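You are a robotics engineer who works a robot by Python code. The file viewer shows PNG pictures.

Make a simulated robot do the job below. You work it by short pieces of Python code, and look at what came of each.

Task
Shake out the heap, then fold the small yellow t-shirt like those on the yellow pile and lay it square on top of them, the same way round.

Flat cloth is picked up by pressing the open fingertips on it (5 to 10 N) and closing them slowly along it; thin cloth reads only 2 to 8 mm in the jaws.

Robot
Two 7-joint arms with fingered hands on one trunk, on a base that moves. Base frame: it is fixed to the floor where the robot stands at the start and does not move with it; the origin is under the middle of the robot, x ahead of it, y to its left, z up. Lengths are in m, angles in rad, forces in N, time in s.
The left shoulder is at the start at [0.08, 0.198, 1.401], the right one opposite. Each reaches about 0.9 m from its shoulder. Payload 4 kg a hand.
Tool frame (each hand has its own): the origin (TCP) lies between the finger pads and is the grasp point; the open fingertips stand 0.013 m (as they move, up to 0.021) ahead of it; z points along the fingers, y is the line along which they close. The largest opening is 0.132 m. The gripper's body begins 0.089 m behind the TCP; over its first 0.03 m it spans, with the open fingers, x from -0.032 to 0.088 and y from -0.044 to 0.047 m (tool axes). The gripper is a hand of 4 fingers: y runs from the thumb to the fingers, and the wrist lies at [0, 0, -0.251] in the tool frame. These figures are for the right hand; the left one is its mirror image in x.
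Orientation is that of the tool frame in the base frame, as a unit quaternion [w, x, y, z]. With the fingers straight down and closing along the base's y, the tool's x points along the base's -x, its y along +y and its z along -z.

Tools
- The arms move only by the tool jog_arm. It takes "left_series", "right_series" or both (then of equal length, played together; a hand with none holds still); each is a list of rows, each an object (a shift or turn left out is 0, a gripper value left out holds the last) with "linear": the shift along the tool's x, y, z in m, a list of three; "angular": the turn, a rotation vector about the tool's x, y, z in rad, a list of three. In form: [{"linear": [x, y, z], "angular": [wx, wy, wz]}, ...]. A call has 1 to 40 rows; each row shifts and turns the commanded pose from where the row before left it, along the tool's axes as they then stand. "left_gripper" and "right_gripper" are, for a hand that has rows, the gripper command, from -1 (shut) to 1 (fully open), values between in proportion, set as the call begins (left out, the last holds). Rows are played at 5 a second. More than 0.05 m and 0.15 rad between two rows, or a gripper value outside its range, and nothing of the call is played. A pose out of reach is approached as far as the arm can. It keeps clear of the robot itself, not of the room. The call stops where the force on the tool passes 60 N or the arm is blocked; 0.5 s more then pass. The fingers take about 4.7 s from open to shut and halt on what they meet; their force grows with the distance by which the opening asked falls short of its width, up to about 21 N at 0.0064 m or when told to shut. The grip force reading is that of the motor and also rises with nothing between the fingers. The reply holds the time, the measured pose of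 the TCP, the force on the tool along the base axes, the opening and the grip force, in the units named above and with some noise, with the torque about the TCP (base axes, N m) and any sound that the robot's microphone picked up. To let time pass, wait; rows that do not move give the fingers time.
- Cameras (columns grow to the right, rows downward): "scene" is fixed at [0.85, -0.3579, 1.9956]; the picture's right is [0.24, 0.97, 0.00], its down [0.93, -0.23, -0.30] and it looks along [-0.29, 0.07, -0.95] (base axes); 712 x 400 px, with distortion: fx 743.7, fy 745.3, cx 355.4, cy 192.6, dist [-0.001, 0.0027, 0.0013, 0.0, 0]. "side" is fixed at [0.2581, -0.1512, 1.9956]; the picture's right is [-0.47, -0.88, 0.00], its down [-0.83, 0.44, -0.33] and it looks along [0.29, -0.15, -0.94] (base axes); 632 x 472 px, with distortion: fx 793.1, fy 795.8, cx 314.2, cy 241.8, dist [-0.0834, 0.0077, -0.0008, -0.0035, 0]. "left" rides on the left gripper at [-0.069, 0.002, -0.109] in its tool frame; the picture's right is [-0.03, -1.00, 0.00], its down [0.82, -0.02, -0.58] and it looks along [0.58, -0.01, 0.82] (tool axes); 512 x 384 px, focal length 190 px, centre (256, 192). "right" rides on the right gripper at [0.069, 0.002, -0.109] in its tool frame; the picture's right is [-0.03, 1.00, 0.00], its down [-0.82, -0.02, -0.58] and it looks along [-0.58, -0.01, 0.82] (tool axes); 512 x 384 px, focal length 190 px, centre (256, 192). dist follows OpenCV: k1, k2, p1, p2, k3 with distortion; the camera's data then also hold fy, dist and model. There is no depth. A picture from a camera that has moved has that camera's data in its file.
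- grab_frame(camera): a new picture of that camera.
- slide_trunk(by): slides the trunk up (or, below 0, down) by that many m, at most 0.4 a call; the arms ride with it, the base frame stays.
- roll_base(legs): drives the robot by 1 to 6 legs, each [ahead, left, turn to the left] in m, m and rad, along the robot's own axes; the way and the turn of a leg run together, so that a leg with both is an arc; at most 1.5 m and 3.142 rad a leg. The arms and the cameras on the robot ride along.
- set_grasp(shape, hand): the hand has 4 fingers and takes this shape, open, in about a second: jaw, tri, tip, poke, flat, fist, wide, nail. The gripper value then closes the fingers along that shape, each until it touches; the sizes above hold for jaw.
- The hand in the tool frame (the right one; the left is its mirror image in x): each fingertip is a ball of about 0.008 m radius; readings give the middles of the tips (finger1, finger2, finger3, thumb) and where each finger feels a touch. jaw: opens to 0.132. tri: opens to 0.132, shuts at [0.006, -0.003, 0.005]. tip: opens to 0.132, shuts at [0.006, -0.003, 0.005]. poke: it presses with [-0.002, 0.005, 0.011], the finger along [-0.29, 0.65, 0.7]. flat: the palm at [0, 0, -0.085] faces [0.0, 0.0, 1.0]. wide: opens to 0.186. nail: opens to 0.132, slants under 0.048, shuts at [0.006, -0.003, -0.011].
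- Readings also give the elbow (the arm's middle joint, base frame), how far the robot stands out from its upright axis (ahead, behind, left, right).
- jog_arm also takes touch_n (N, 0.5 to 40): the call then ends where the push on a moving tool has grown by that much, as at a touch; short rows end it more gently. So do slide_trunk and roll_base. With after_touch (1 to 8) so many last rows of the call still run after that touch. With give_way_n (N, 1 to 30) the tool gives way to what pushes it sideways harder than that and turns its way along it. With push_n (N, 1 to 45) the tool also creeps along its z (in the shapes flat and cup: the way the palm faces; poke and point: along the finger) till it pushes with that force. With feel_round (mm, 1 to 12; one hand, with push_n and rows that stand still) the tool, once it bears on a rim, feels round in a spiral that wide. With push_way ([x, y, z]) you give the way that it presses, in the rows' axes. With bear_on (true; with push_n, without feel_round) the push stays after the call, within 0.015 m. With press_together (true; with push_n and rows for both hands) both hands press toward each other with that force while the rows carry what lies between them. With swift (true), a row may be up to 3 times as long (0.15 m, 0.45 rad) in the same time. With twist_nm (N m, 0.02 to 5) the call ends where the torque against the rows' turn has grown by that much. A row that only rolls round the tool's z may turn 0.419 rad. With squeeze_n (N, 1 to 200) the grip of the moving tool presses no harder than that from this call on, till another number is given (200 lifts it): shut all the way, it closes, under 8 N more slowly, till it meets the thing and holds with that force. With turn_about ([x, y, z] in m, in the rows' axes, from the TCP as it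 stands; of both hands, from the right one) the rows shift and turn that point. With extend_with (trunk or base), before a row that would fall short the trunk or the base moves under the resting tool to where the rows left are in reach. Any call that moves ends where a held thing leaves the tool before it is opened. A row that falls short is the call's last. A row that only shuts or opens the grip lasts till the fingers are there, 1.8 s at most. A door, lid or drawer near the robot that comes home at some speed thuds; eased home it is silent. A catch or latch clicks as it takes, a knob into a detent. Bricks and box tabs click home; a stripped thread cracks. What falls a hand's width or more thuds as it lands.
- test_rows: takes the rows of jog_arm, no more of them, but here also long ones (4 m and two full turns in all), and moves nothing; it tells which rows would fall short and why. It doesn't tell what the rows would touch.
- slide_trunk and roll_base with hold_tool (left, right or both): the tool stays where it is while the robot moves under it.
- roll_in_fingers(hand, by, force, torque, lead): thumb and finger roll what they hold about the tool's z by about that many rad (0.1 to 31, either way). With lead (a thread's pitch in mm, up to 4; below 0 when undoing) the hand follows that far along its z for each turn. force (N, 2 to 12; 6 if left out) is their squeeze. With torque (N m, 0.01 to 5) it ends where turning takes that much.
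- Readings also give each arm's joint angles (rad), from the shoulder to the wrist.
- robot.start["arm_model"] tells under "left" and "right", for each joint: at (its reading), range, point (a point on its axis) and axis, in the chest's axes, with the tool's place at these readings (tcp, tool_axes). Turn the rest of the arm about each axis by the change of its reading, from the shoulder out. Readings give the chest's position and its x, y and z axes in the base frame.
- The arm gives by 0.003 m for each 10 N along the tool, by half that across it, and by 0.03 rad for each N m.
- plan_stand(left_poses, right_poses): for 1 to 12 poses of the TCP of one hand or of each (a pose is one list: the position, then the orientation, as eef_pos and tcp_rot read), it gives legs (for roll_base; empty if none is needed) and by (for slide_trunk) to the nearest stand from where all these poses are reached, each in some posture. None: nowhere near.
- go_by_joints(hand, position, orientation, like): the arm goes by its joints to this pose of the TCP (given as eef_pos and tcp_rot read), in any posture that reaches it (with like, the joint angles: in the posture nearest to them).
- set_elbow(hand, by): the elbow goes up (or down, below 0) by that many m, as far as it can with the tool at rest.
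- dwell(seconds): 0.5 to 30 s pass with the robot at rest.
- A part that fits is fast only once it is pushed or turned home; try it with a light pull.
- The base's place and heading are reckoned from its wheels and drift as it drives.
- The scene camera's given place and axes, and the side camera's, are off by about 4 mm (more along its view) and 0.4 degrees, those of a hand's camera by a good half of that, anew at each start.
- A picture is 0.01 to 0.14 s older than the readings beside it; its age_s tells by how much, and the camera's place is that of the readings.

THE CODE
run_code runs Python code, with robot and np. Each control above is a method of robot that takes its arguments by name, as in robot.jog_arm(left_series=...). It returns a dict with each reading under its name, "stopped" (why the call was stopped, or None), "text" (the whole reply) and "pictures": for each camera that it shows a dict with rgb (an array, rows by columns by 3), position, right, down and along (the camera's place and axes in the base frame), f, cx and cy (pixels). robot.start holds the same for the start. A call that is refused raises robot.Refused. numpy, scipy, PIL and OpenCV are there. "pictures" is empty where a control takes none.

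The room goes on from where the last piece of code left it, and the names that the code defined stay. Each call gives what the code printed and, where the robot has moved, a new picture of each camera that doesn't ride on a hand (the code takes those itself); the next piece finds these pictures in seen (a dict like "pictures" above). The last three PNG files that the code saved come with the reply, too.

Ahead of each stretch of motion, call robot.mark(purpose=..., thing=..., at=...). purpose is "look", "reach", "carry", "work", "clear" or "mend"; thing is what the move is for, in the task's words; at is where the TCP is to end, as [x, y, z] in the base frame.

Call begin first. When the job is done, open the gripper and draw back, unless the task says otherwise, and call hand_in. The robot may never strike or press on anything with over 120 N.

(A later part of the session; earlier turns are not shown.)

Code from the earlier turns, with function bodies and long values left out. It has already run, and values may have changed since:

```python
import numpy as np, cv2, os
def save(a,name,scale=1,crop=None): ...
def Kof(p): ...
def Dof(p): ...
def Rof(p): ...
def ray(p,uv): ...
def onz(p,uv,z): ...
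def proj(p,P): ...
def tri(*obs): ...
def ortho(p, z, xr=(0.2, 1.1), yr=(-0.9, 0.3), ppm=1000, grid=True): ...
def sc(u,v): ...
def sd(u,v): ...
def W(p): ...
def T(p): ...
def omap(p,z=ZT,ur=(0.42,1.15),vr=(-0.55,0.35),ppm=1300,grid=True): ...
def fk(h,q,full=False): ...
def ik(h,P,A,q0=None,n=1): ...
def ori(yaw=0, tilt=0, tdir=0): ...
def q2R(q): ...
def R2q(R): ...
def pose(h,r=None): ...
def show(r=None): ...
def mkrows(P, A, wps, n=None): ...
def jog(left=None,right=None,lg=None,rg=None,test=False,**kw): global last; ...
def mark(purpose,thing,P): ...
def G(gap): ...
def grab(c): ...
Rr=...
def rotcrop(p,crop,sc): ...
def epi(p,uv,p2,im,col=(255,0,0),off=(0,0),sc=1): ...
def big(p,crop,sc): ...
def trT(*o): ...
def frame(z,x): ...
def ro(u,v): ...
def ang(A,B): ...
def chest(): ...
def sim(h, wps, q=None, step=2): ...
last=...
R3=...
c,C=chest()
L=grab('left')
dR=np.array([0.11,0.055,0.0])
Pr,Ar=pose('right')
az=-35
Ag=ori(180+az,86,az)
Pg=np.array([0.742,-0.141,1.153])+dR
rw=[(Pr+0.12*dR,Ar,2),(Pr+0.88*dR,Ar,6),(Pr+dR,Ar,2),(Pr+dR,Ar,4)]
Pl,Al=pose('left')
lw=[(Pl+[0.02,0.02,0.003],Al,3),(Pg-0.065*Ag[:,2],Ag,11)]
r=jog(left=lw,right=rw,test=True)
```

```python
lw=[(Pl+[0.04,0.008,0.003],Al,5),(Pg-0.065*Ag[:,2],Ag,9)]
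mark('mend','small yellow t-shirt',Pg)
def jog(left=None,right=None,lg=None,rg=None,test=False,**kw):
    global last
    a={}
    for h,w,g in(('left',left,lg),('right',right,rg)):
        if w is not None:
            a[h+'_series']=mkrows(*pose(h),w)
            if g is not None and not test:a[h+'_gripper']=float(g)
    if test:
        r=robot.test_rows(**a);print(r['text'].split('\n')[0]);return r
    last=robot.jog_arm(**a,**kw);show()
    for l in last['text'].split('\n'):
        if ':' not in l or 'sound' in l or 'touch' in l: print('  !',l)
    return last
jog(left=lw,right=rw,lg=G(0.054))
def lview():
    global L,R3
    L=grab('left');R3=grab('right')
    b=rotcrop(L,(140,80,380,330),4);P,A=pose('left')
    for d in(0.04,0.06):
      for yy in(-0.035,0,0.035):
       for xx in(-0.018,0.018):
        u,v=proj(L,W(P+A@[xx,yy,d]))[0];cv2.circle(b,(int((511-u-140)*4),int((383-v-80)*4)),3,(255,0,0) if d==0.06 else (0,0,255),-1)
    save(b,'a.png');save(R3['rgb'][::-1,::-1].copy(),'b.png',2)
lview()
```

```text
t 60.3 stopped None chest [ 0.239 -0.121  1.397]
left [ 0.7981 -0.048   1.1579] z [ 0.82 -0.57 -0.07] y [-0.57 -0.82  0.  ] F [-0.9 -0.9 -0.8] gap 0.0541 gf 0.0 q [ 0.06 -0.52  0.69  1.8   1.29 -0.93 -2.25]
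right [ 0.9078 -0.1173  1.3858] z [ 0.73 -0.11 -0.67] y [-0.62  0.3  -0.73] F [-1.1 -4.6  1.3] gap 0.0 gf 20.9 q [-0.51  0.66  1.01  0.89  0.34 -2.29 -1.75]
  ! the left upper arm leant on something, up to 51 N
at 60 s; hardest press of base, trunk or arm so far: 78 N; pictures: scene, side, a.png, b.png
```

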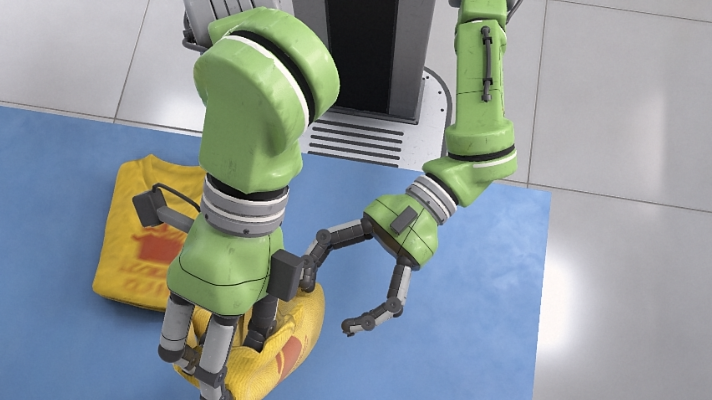

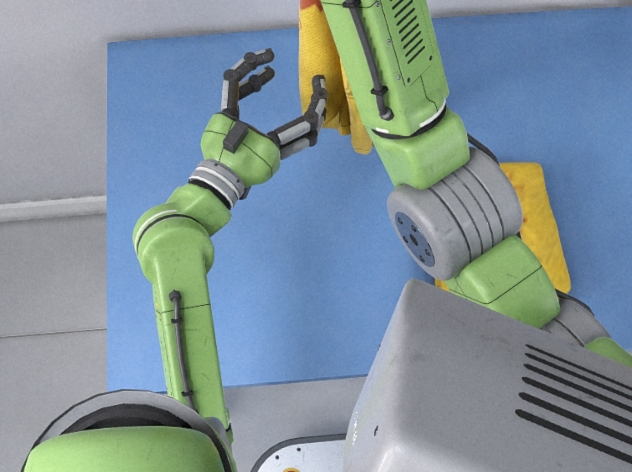

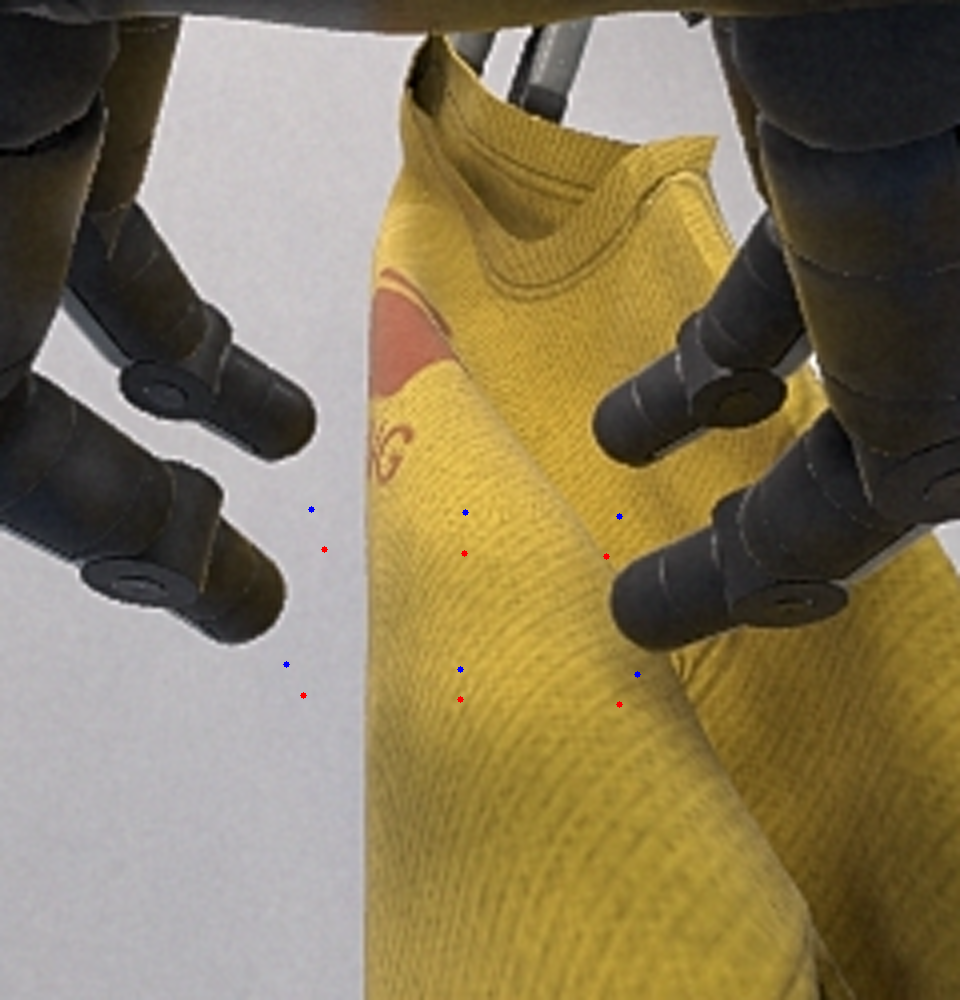

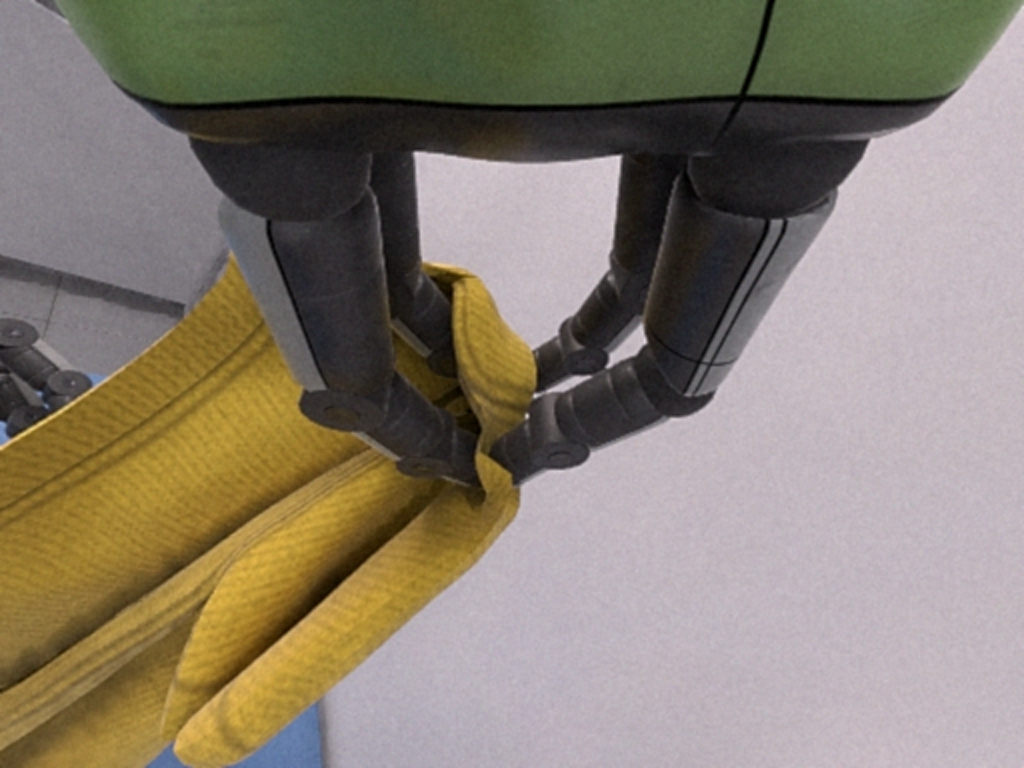

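```python
last=robot.dwell(seconds=2.0);show();print([l for l in last['text'].split('\n') if ':' not in l]);lview()
```

```text
t 62.3 stopped None chest [ 0.239 -0.121  1.397]
left [ 0.7982 -0.0478  1.1578] z [ 0.82 -0.57 -0.07] y [-0.57 -0.82  0.  ] F [-1.  -1.2 -0.6] gap 0.0541 gf 0.0 q [ 0.06 -0.52  0.69  1.8   1.29 -0.93 -2.25]
right [ 0.908  -0.1165  1.3857] z [ 0.73 -0.11 -0.67] y [-0.62  0.3  -0.73] F [-0.4 -3.7  1.4] gap 0.0 gf 20.9 q [-0.51  0.66  1.01  0.89  0.34 -2.29 -1.75]
[]
at 62 s; hardest press of base, trunk or arm so far: 78 N; pictures: scene, side, a.png, b.png
```

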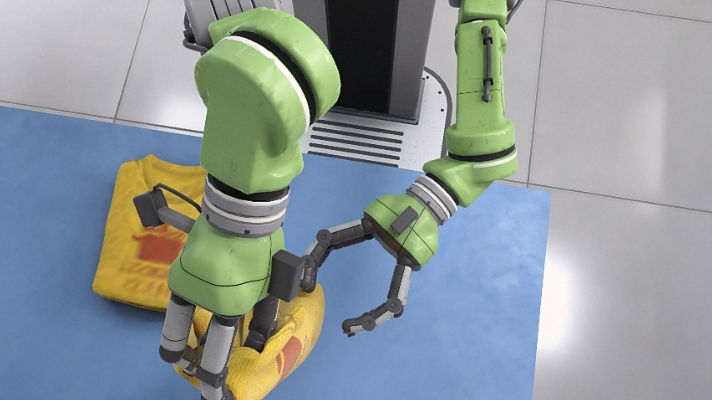

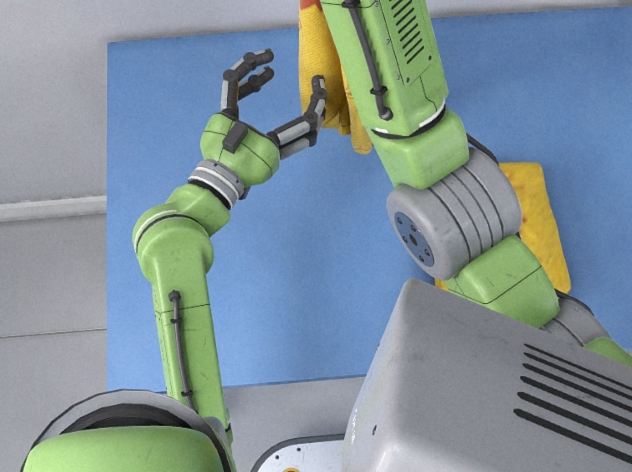

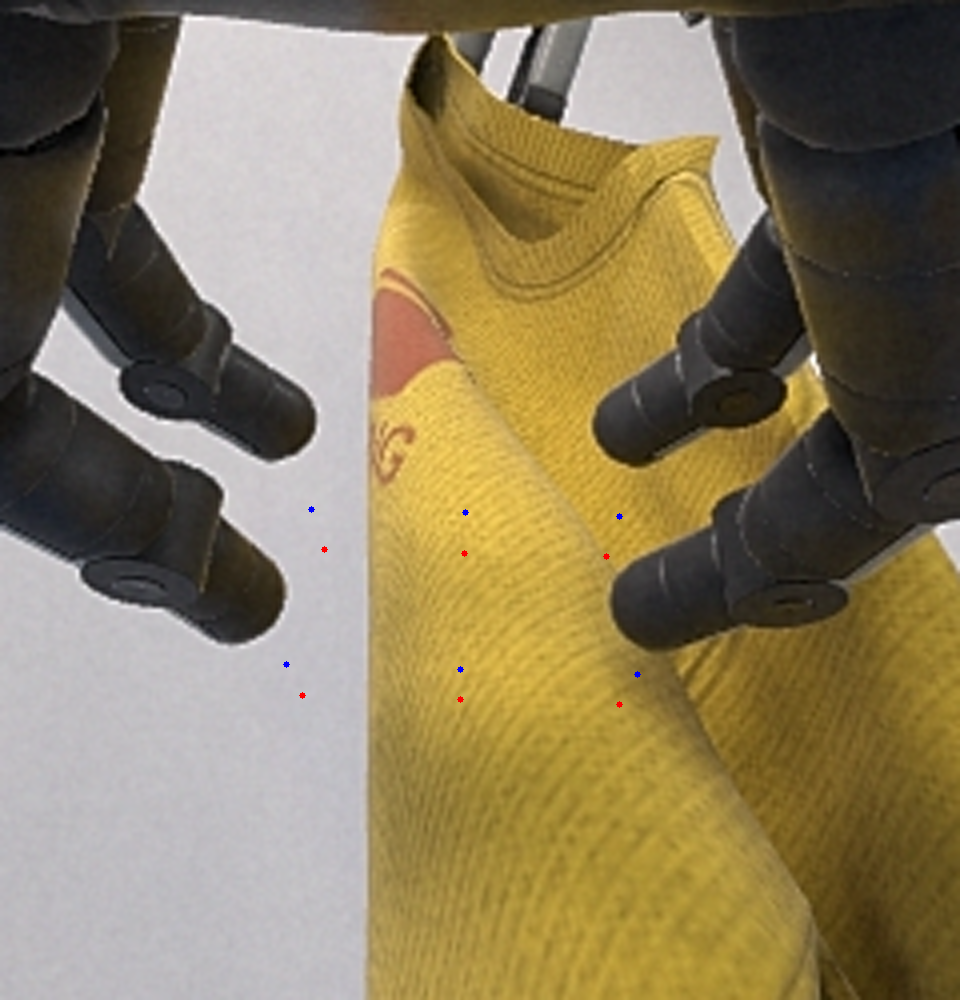

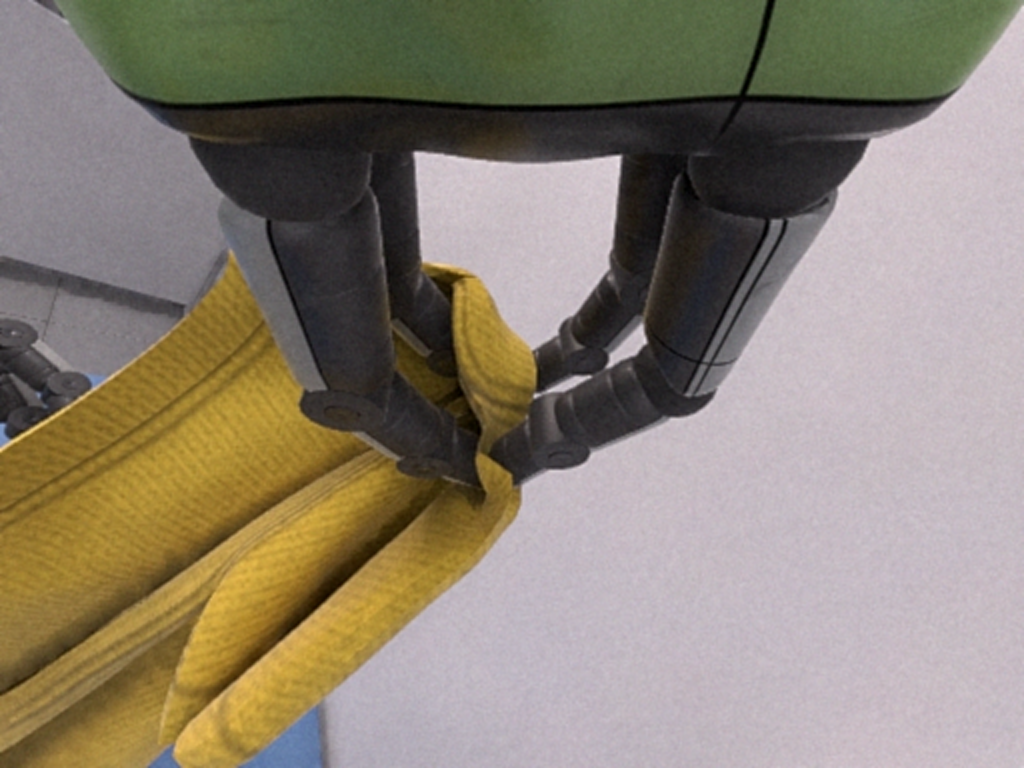

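```python
Pr,Ar=pose('right');Pl,Al=pose('left')
lw=[(Pl+[0.0,0,0.055],Al,5),(Pl+[0.0,0,0.055],Al,5)];rw=[(Pr+[0,0,0.06],Ar,5),(Pr+[0,0,0.06],Ar,5)]
sim('left',lw);sim('right',rw)
r=jog(left=lw,right=rw,test=True)
if 'every row is in reach' in r['text']:
    mark('work','small yellow t-shirt',rw[0][0])
    jog(left=lw,right=rw);lview();save(L['rgb'][::-1,::-1].copy(),'c.png',2)
```

```text
left [ 0.8  -0.05  1.21] err 0.000 [ 0.05 -0.53  0.81  1.83  1.2  -1.03 -2.04] rad/row 0.000 m/row 0.011
left [ 0.8  -0.05  1.21] err 0.000 [ 0.05 -0.53  0.81  1.83  1.2  -1.03 -2.04] rad/row 0.000 m/row 0.000
right [ 0.91 -0.12  1.45] err 0.000 [-0.5   0.86  0.99  0.76  0.38 -2.36 -1.73] rad/row 0.000 m/row 0.012
right [ 0.91 -0.12  1.45] err 0.000 [-0.5   0.86  0.99  0.76  0.38 -2.36 -1.73] rad/row 0.000 m/row 0.000
every row is in reach
t 65.3 stopped None chest [ 0.24  -0.12   1.397]
left [ 0.7984 -0.0473  1.2131] z [ 0.82 -0.57 -0.07] y [-0.57 -0.82  0.  ] F [-2.2  0.1  0.2] gap 0.0541 gf 0.1 q [ 0.06 -0.52  0.81  1.84  1.2  -1.04 -2.04]
right [ 0.9085 -0.115   1.4456] z [ 0.74 -0.11 -0.67] y [-0.62  0.3  -0.73] F [ 3.2  0.4 -2.5] gap 0.0 gf 21.0 q [-0.51  0.86  1.    0.75  0.38 -2.35 -1.73]
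at 65 s; hardest press of base, trunk or arm so far: 78 N; pictures: scene, side, a.png, b.png, c.png
```

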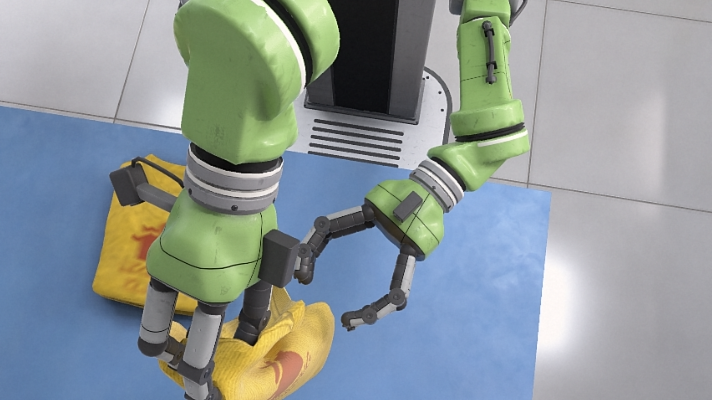

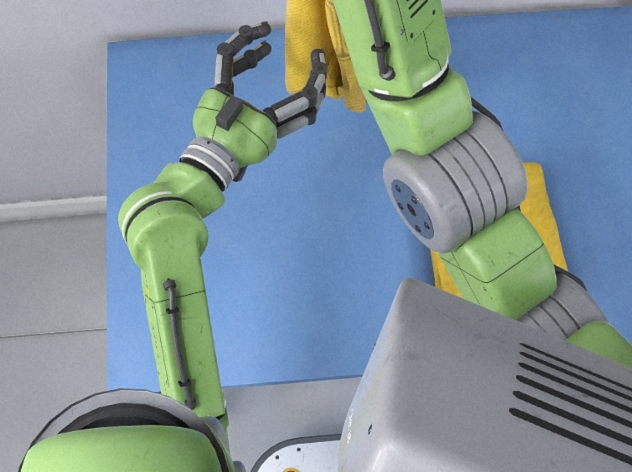

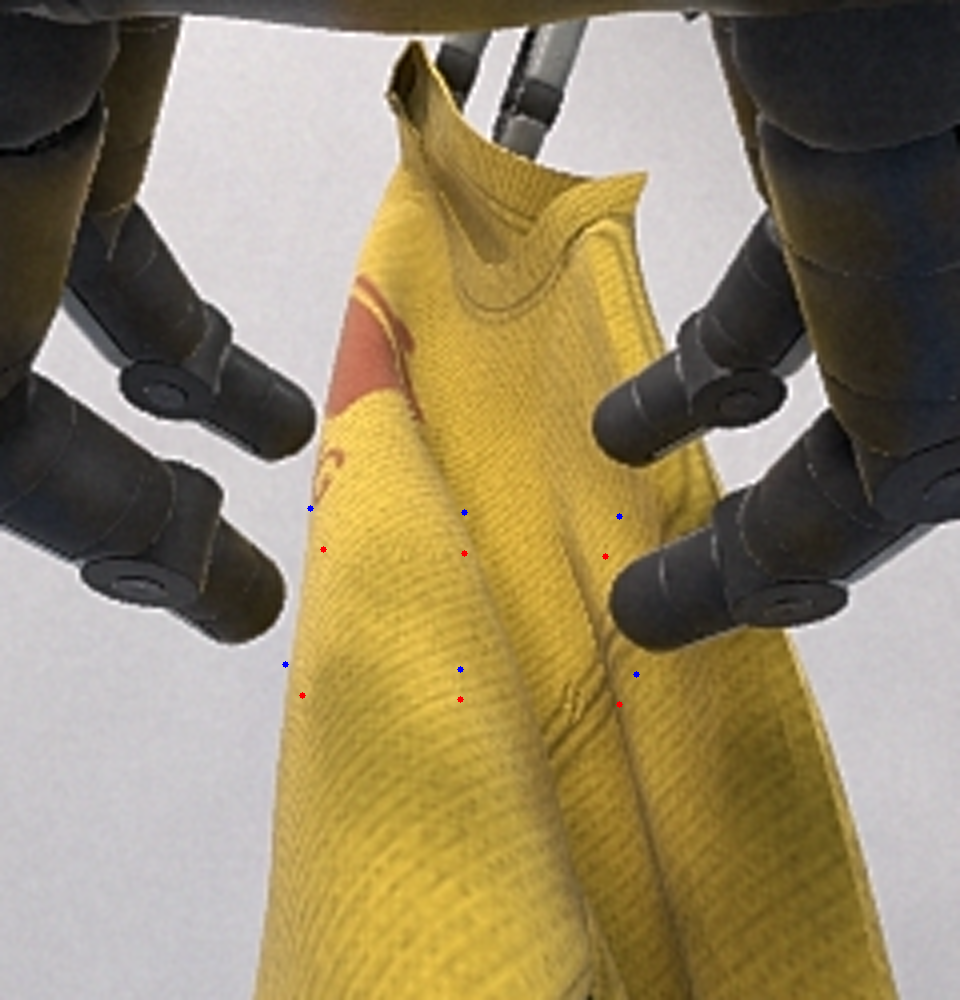

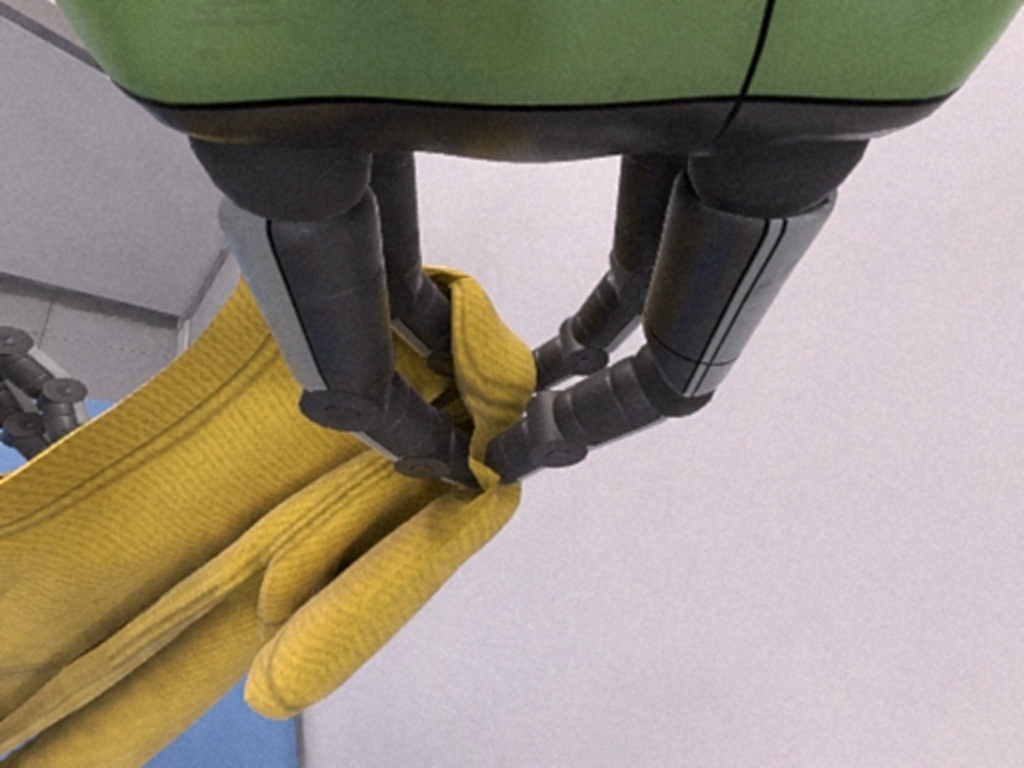

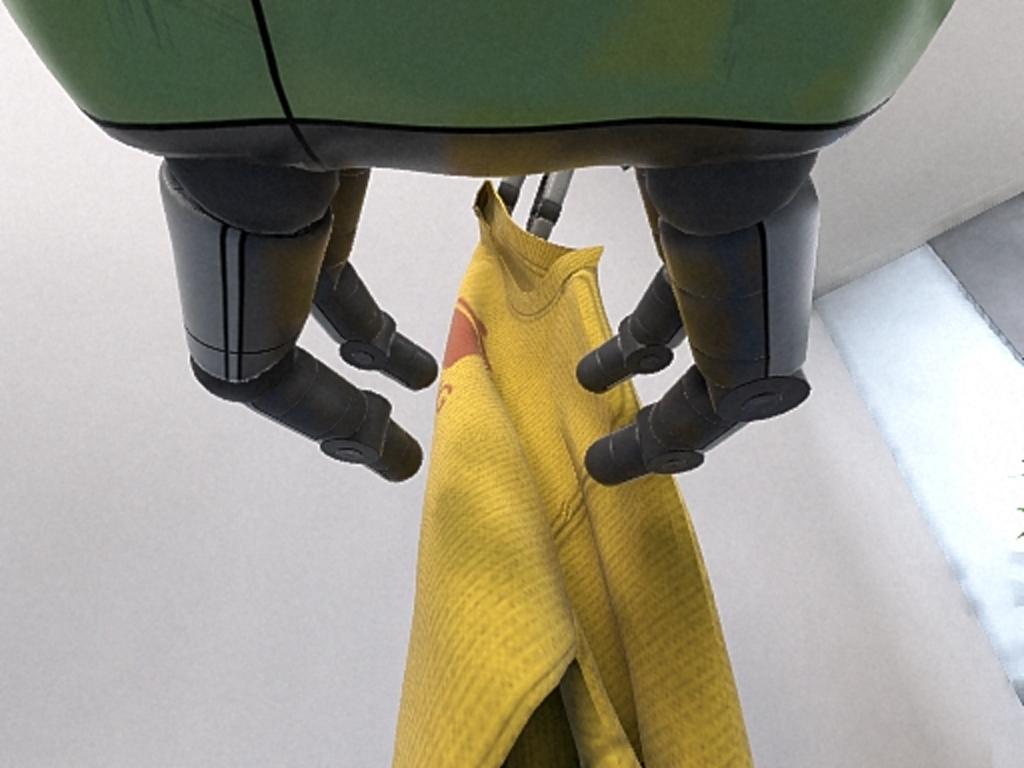

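```python
L=grab('left');R3=grab('right');Sd=grab('side');Sc=grab('scene')
save(L['rgb'][::-1,::-1].copy(),'c.png',2)
a=big(Sd,(270,0,390,130),7);b=big(Sc,(230,260,370,400),6.5)
for uv,col in((ro(603,246),(255,0,0)),(ro(637,410),(0,255,0)),(ro(577,657),(0,0,255))):
    epi(L,uv,Sd,a,col,(270,0),7);epi(L,uv,Sc,b,col,(230,260),6.5)
save(np.hstack([a[:910],b[:910]]),'a.png');save(R3['rgb'][::-1,::-1].copy(),'b.png',2)
```

```text
at 65 s; hardest press of base, trunk or arm so far: 78 N; pictures: c.png, a.png, b.png
```

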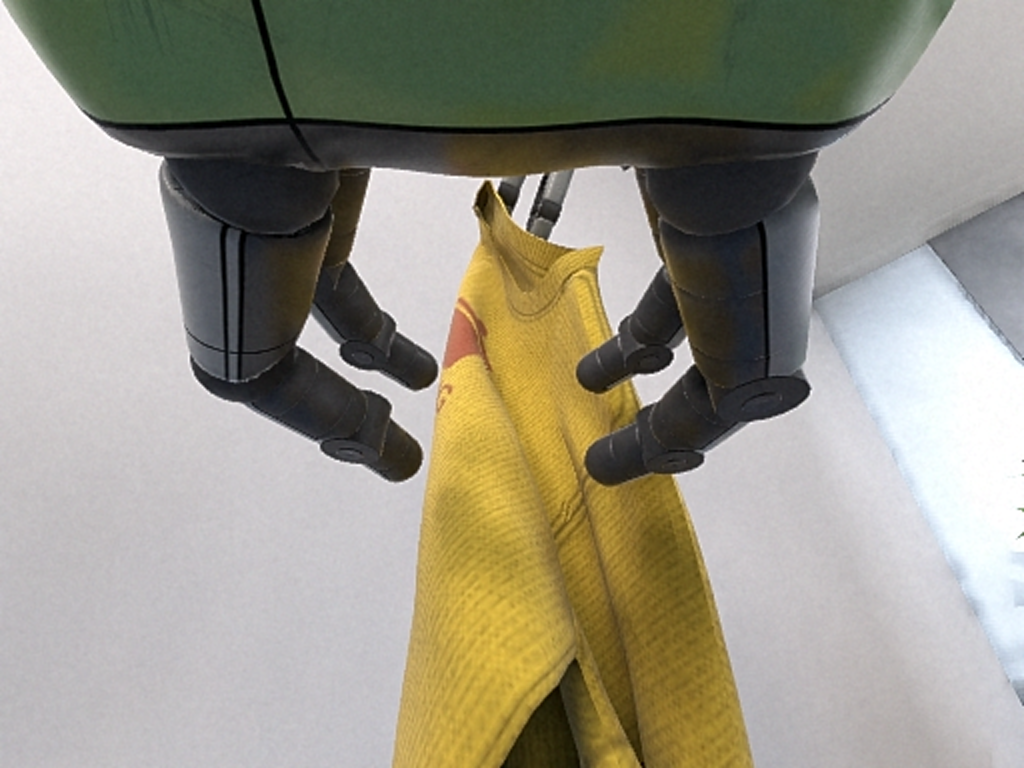

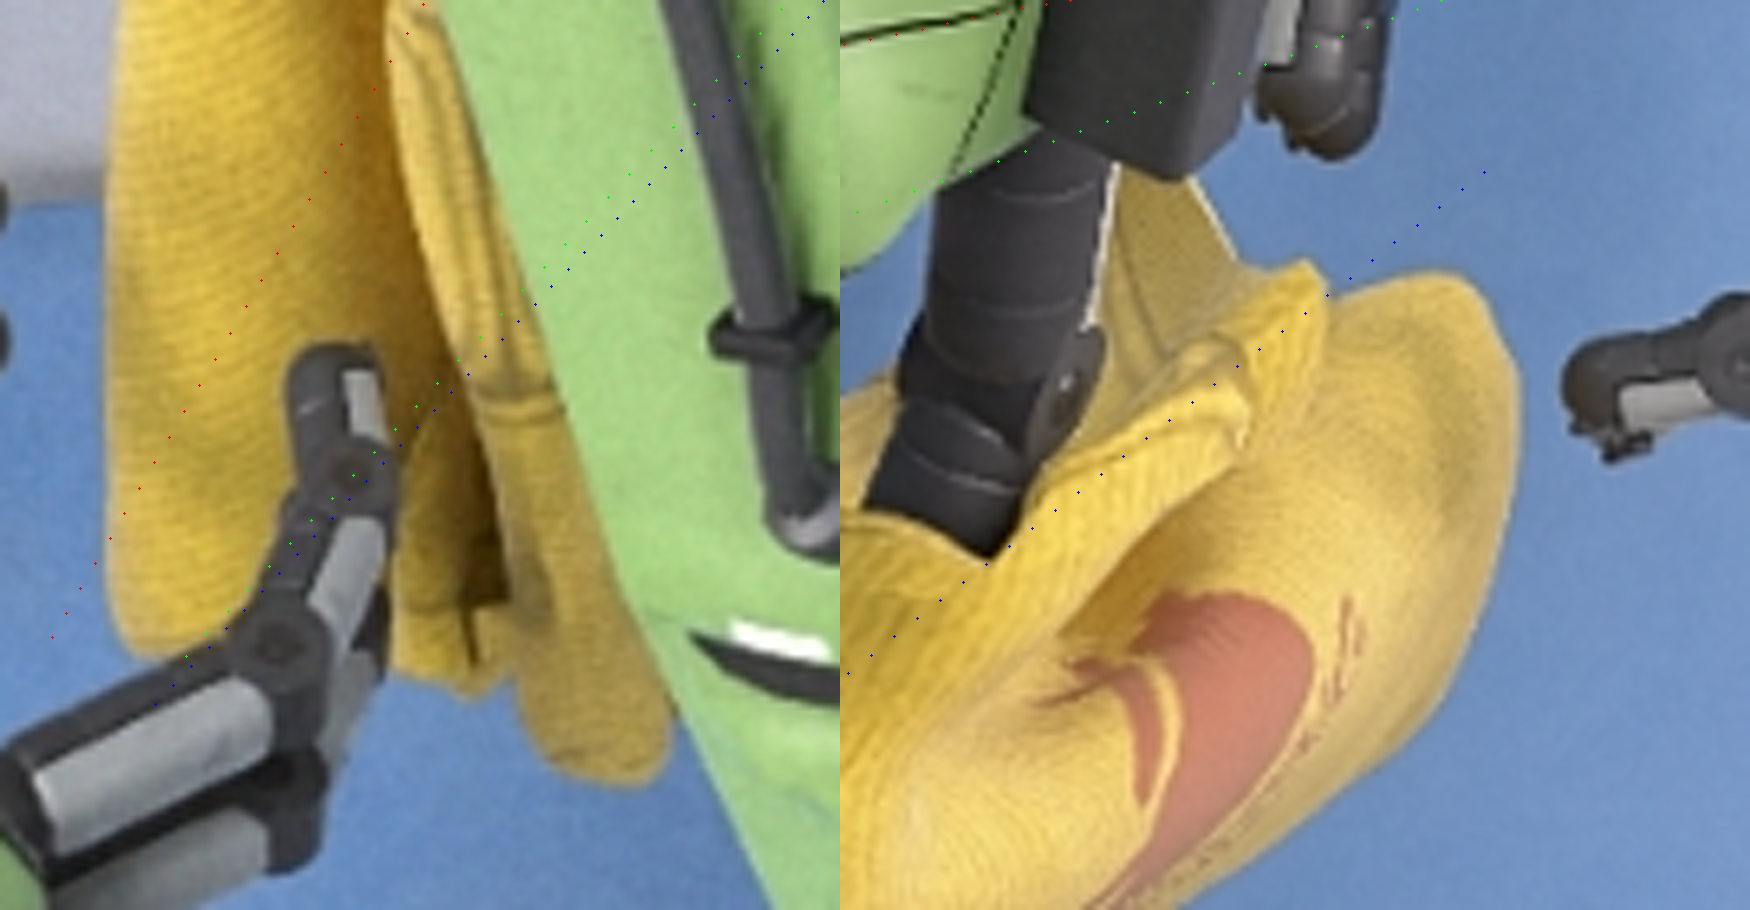

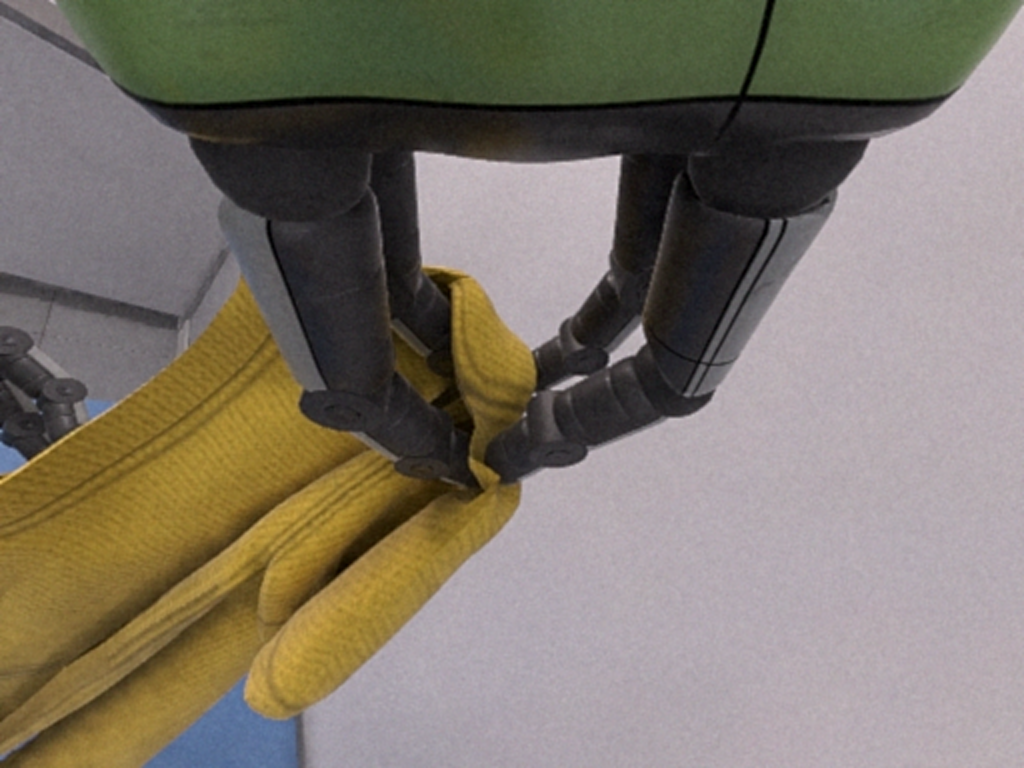

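```python
for uv in(ro(637,412),ro(625,420),ro(637,425)):
  for w in((485,400),(520,405)):
    print(trT((L,uv),(Sd,(270+w[0]/7,w[1]/7))))
print('neck',trT((L,ro(590,272)),(Sd,(270+410/7,20/7))))
print('inner armhole',[trT((L,ro(555,535)),(Sd,(270+u/7,v/7))) for u,v in((440,410),(420,440))])
print('bulge',trT((L,ro(577,657)),(Sd,(270+200/7,660/7))),trT((L,ro(560,600)),(Sc,(230+(1450-840)/6.5,260+275/6.5))))
P,A=pose('left');print([ (P+A@t).round(3) for t in last['left_fingertips']])
```

```text
(array([ 0.787, -0.105,  1.222]), 0.004)
(array([ 0.787, -0.109,  1.223]), 0.0063)
(array([ 0.79 , -0.104,  1.219]), 0.0058)
(array([ 0.791, -0.108,  1.22 ]), 0.0082)
(array([ 0.789, -0.106,  1.218]), 0.0033)
(array([ 0.789, -0.11 ,  1.218]), 0.0057)
neck (array([ 0.797, -0.095,  1.306]), 0.0012)
inner armhole [(array([ 0.819, -0.096,  1.176]), 0.0107), (array([ 0.815, -0.092,  1.175]), 0.0109)]
bulge (array([ 0.785, -0.06 ,  1.144]), 0.0006) (array([ 0.795, -0.056,  1.155]), 0.0047)
[array([ 0.781, -0.079,  1.194]), array([ 0.784, -0.079,  1.231]), array([ 0.823, -0.022,  1.231]), array([ 0.822, -0.02 ,  1.195])]
at 65 s; hardest press of base, trunk or arm so far: 78 N; pictures: none, as the robot has not moved
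```

```python
Ag=ori(180-30,86,-30)
lw=[([0.777,-0.085,1.234],Ag,5),([0.812,-0.105,1.232],Ag,4)]
q=sim('left',lw,step=1)
c,C=chest()
pl=c+fk('left',q,True)[2]@C.T;pr=c+fk('right',last['right_joint angles'],True)[2]@C.T;print(pl.round(2),pr.round(2))
r=jog(left=lw,test=True)
if 'every row is in reach' in r['text']:
    mark('reach','small yellow t-shirt',lw[-1][0])
    jog(left=lw);L=grab('left');save(L['rgb'][::-1,::-1].copy(),'c.png',2)
```

```text
left [ 0.78 -0.08  1.23] err 0.000 [-0.17 -0.64  0.88  1.93  0.77 -0.88 -1.78] rad/row 0.016 m/row 0.010
left [ 0.81 -0.1   1.23] err 0.000 [-0.22 -0.51  0.89  1.79  0.7  -0.85 -1.74] rad/row 0.000 m/row 0.010
[[ 0.32  0.08  1.5 ]
 [ 0.32  0.08  1.4 ]
 [ 0.24  0.1   1.25]
 [ 0.33  0.08  1.11]
 [ 0.43  0.06  1.13]
 [ 0.59  0.02  1.25]
 [ 0.66 -0.01  1.24]] [[ 0.32 -0.31  1.5 ]
 [ 0.32 -0.31  1.4 ]
 [ 0.43 -0.25  1.29]
 [ 0.56 -0.18  1.37]
 [ 0.63 -0.14  1.44]
 [ 0.72 -0.09  1.61]
 [ 0.77 -0.09  1.57]]
every row is in reach
t 67.5 stopped None chest [ 0.24  -0.12   1.397]
left [ 0.8125 -0.1064  1.2321] z [ 0.86 -0.5  -0.07] y [-0.51 -0.86 -0.  ] F [-2.7 -0.7  0. ] gap 0.0541 gf 0.1 q [-0.21 -0.52  0.89  1.8   0.72 -0.86 -1.75]
right [ 0.909  -0.1154  1.4457] z [ 0.74 -0.11 -0.67] y [-0.62  0.3  -0.73] F [ 2.6  0.3 -1.4] gap 0.0 gf 21.5 q [-0.51  0.86  1.    0.75  0.38 -2.36 -1.73]
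at 68 s; hardest press of base, trunk or arm so far: 78 N; pictures: scene, side, c.png
```

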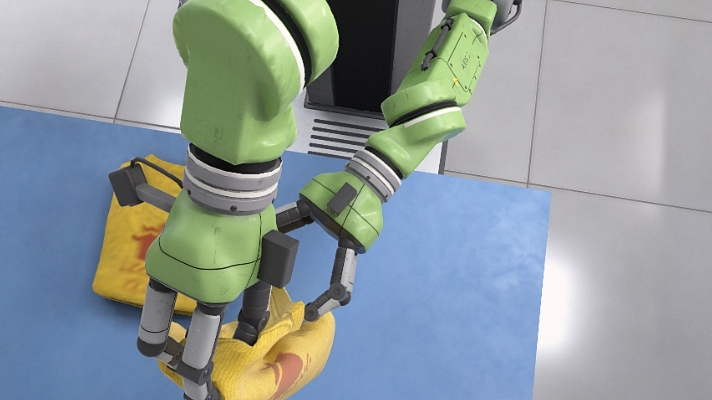

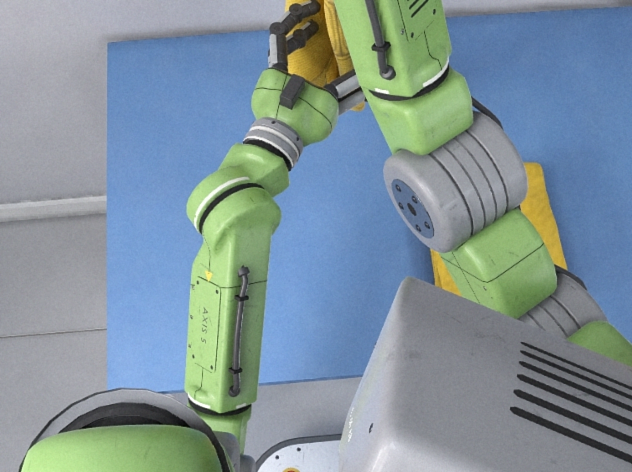

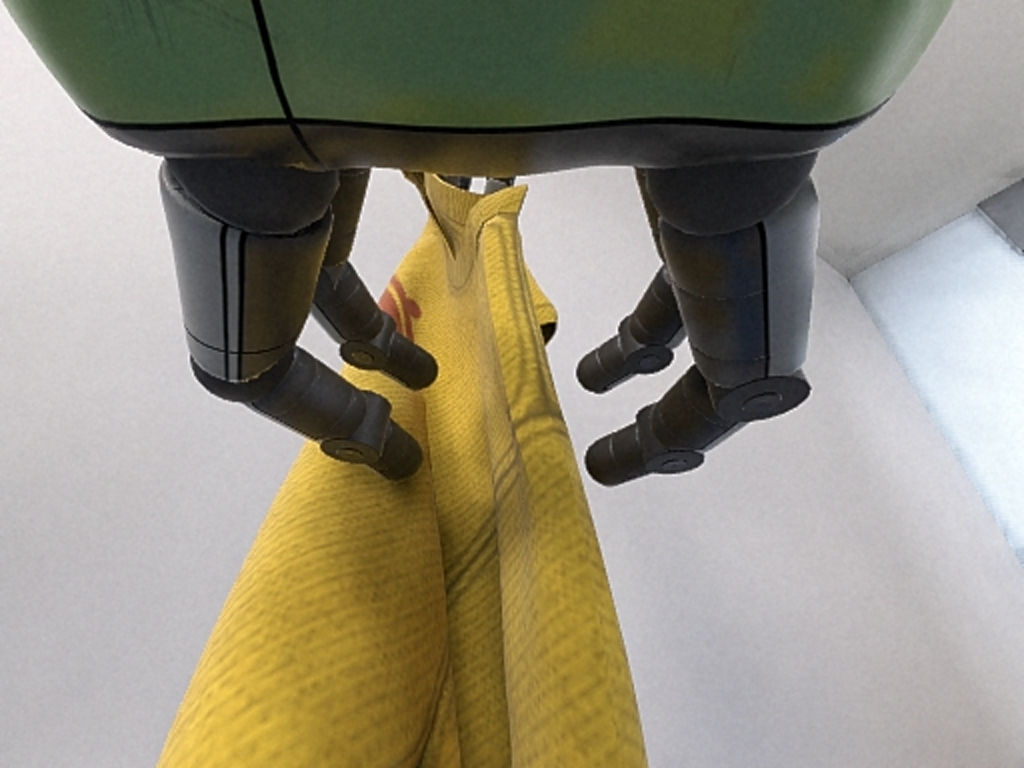

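```python
P,A=pose('left');jog(left=[(P,None,1)],lg=-1);print(last['left_fingertips'])
L=grab('left');save(L['rgb'][::-1,::-1].copy(),'c.png',2)
VC=0.0
def hL(tilt=50,inw=15): return ori(90-inw*0.5,tilt,-inw)
def hR(tilt=50,inw=15): return ori(90+inw*0.5,tilt,inw)
for nm,(Al_,Ar_) in {'a':(ori(100,50,-15),ori(80,50,15)),'b':(ori(105,55,-25),ori(75,55,25))}.items():
    lw=[([0.83,0.0,1.30],Al_,10),([0.82,0.11,1.36],Al_,6),([0.70,0.11,1.36],Al_,6),([0.60,0.11,1.25],Al_,6),([0.85,0.11,1.0],Al_,6),([1.0,0.11,0.83],Al_,6)]
    rw=[([0.86,-0.13,1.42],Ar_,10),([0.82,-0.15,1.36],Ar_,6),([0.70,-0.15,1.36],Ar_,6),([0.60,-0.15,1.25],Ar_,6),([0.85,-0.15,1.0],Ar_,6),([1.0,-0.15,0.83],Ar_,6)]
    sim('left',lw);sim('right',rw)
```

```text
t 71.6 stopped None chest [ 0.24  -0.12   1.397]
left [ 0.8121 -0.1063  1.2323] z [ 0.86 -0.5  -0.07] y [-0.51 -0.86 -0.  ] F [-2.6 -0.7  0.1] gap 0.0 gf 21.4 q [-0.21 -0.52  0.89  1.8   0.72 -0.86 -1.75]
right [ 0.909  -0.1156  1.4456] z [ 0.74 -0.11 -0.67] y [-0.62  0.3  -0.73] F [ 2.8  0.1 -1.5] gap 0.0 gf 21.8 q [-0.51  0.86  1.    0.75  0.38 -2.35 -1.73]
[[-0.0187, 0.0109, 0.0054], [0.0181, 0.0062, 0.0064], [0.0173, -0.0103, 0.007], [-0.0185, -0.0032, 0.0061]]
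left [0.83 0.   1.3 ] err 0.000 [-0.1  -0.14  1.4   1.36  0.9  -2.19 -2.02] rad/row 0.121 m/row 0.013
left [0.82 0.11 1.36] err 0.000 [ 0.24 -0.04  1.59  1.13  1.29 -2.37 -2.04] rad/row 0.000 m/row 0.021
left [0.7  0.11 1.36] err 0.007 [ 0.38 -0.38  1.66  1.64  1.86 -2.86 -1.57] rad/row 0.000 m/row 0.020
left [0.6  0.11 1.25] err 0.000 [ 0.68 -0.75  1.18  2.36  2.   -2.79 -1.79] rad/row 0.000 m/row 0.025
left [0.85 0.11 1.  ] err 0.000 [ 0.22 -0.03  0.23  1.79  0.8  -1.42 -2.78] rad/row 0.000 m/row 0.059
left [1.   0.11 0.83] err 0.043 [ 0.08  0.65 -0.21  0.89  0.47 -0.63 -3.  ] rad/row 0.000 m/row 0.038
right [ 0.86 -0.13  1.42] err 0.000 [-0.36  0.45  1.32  0.99  0.83 -2.4  -1.75] rad/row 0.031 m/row 0.006
right [ 0.82 -0.15  1.36] err 0.000 [-0.34  0.1   1.39  1.27  0.85 -2.41 -1.75] rad/row 0.000 m/row 0.012
right [ 0.7  -0.15  1.36] err 0.000 [-0.53 -0.32  1.66  1.57  0.97 -2.76 -1.43] rad/row 0.000 m/row 0.020
right [ 0.6  -0.15  1.25] err 0.000 [-0.88 -0.59  1.13  2.3   0.62 -2.68 -1.37] rad/row 0.000 m/row 0.025
right [ 0.85 -0.15  1.  ] err 0.000 [-0.32 -0.07  0.34  1.69  0.31 -1.29 -2.28] rad/row 0.000 m/row 0.059
right [ 1.   -0.15  0.83] err 0.004 [-0.22  0.89 -0.21  0.34  0.21 -0.17 -2.84] rad/row 0.000 m/row 0.038
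left [0.83 0.   1.3 ] err 0.000 [ 0.01 -0.18  1.36  1.42  1.08 -2.08 -1.97] rad/row 0.099 m/row 0.013
left [0.82 0.11 1.36] err 0.000 [ 0.35 -0.04  1.53  1.17  1.47 -2.28 -1.96] rad/row 0.000 m/row 0.021
left [0.7  0.11 1.36] err 0.000 [ 0.53 -0.41  1.66  1.59  1.94 -2.65 -1.61] rad/row 0.000 m/row 0.020
left [0.6  0.11 1.25] err 0.000 [ 0.87 -0.83  1.24  2.24  2.14 -2.63 -1.88] rad/row 0.000 m/row 0.025
left [0.85 0.11 1.  ] err 0.000 [ 0.32 -0.1   0.39  1.61  1.06 -1.41 -2.83] rad/row 0.000 m/row 0.059
left [1.   0.11 0.83] err 0.066 [ 0.13  0.62 -0.21  0.98  0.73 -0.76 -3.  ] rad/row 0.000 m/row 0.038
right [ 0.86 -0.13  1.42] err 0.000 [-0.26  0.35  1.33  1.08  0.96 -2.27 -1.68] rad/row 0.049 m/row 0.006
right [ 0.82 -0.15  1.36] err 0.000 [-0.24  0.02  1.37  1.36  0.98 -2.26 -1.7 ] rad/row 0.000 m/row 0.012
right [ 0.7  -0.15  1.36] err 0.000 [-0.37 -0.43  1.63  1.7   1.04 -2.51 -1.46] rad/row 0.000 m/row 0.020
right [ 0.6  -0.15  1.25] err 0.000 [-0.69 -0.67  1.01  2.46  0.65 -2.33 -1.49] rad/row 0.000 m/row 0.025
right [ 0.85 -0.15  1.  ] err 0.000 [-0.22 -0.1   0.32  1.7   0.52 -1.15 -2.37] rad/row 0.000 m/row 0.059
right [ 1.   -0.15  0.83] err 0.024 [-0.18  0.71 -0.21  0.69  0.62 -0.36 -3.  ] rad/row 0.000 m/row 0.038
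at 72 s; hardest press of base, trunk or arm so far: 78 N; pictures: scene, side, c.png
```

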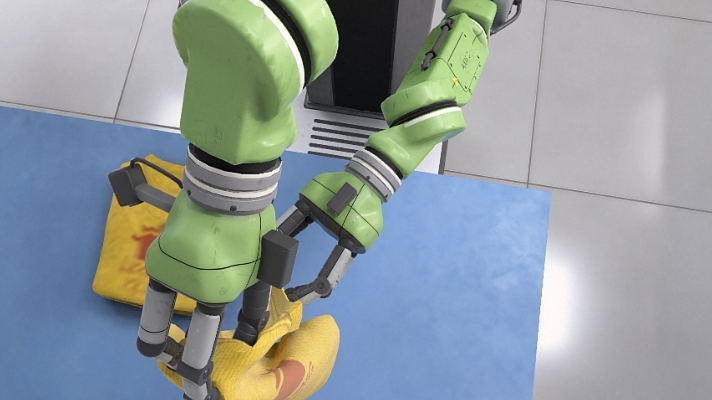

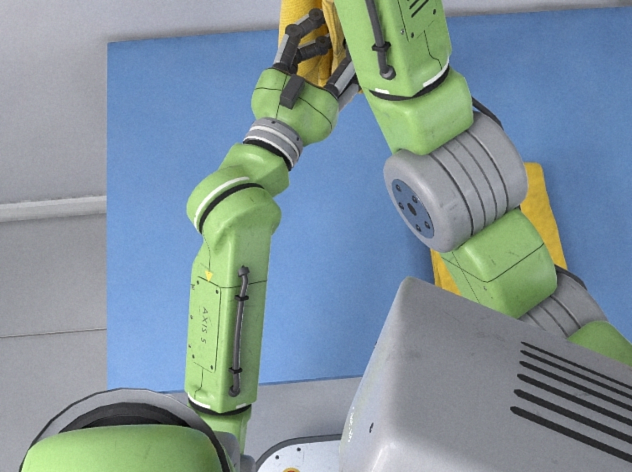

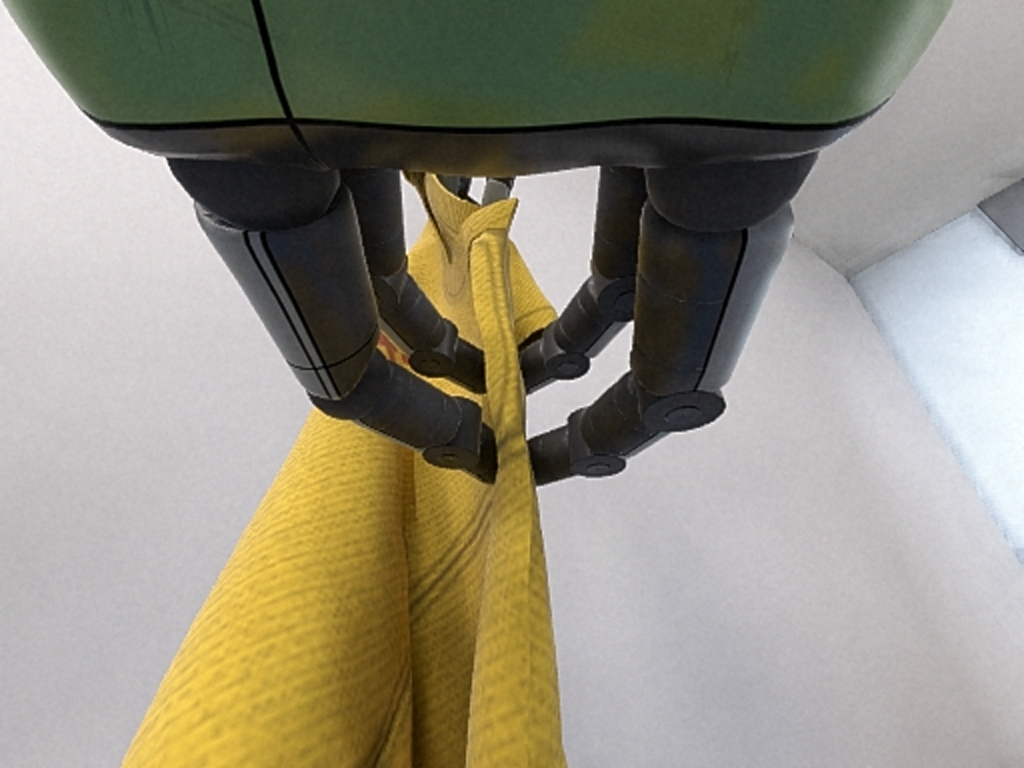

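```python
AL=ori(100,55,-15);AR=ori(80,55,15)
lw=[([0.82,0.02,1.31],ori(118,66,-22),7),([0.81,0.125,1.385],AL,6)]
rw=[([0.86,-0.125,1.42],ori(75,52,5),7),([0.81,-0.125,1.385],AR,6)]
sim('left',lw);sim('right',rw)
r=jog(left=lw,right=rw,test=True)
def hv():
    global L,Rr
    L=grab('left');Rr=grab('right');save(np.hstack([L['rgb'][::-1,::-1],Rr['rgb'][::-1,::-1]]),'c.png',1.8)
if 'every row is in reach' in r['text']:
    mark('work','small yellow t-shirt',lw[-1][0])
    jog(left=lw,right=rw);hv()
```

```text
left [0.82 0.02 1.31] err 0.000 [ 0.08 -0.34  1.29  1.64  1.   -1.8  -1.95] rad/row 0.108 m/row 0.021
left [0.81 0.12 1.38] err 0.000 [ 0.31 -0.04  1.59  1.21  1.35 -2.34 -2.06] rad/row 0.072 m/row 0.022
right [ 0.86 -0.12  1.42] err 0.000 [-0.46  0.46  1.24  1.05  0.59 -2.39 -1.74] rad/row 0.027 m/row 0.008
right [ 0.81 -0.12  1.38] err 0.000 [-0.43  0.13  1.35  1.34  0.74 -2.37 -1.75] rad/row 0.025 m/row 0.010
every row is in reach
t 77.8 stopped None chest [ 0.24 -0.12  1.4 ]
left [0.8084 0.1263 1.3853] z [ 0.79 -0.21 -0.58] y [-0.61 -0.28 -0.74] F [-1.4 -0.5 -0.5] gap 0.0 gf 21.0 q [ 0.32  0.01  1.49  1.31  1.42 -2.42 -1.98]
right [ 0.8095 -0.1243  1.3849] z [ 0.79  0.21 -0.57] y [-0.61  0.27 -0.74] F [ 1.9 -0.2  2.5] gap 0.0 gf 20.6 q [-0.44  0.12  1.34  1.36  0.73 -2.38 -1.75]
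at 78 s; hardest press of base, trunk or arm so far: 78 N; pictures: scene, side, c.png
```

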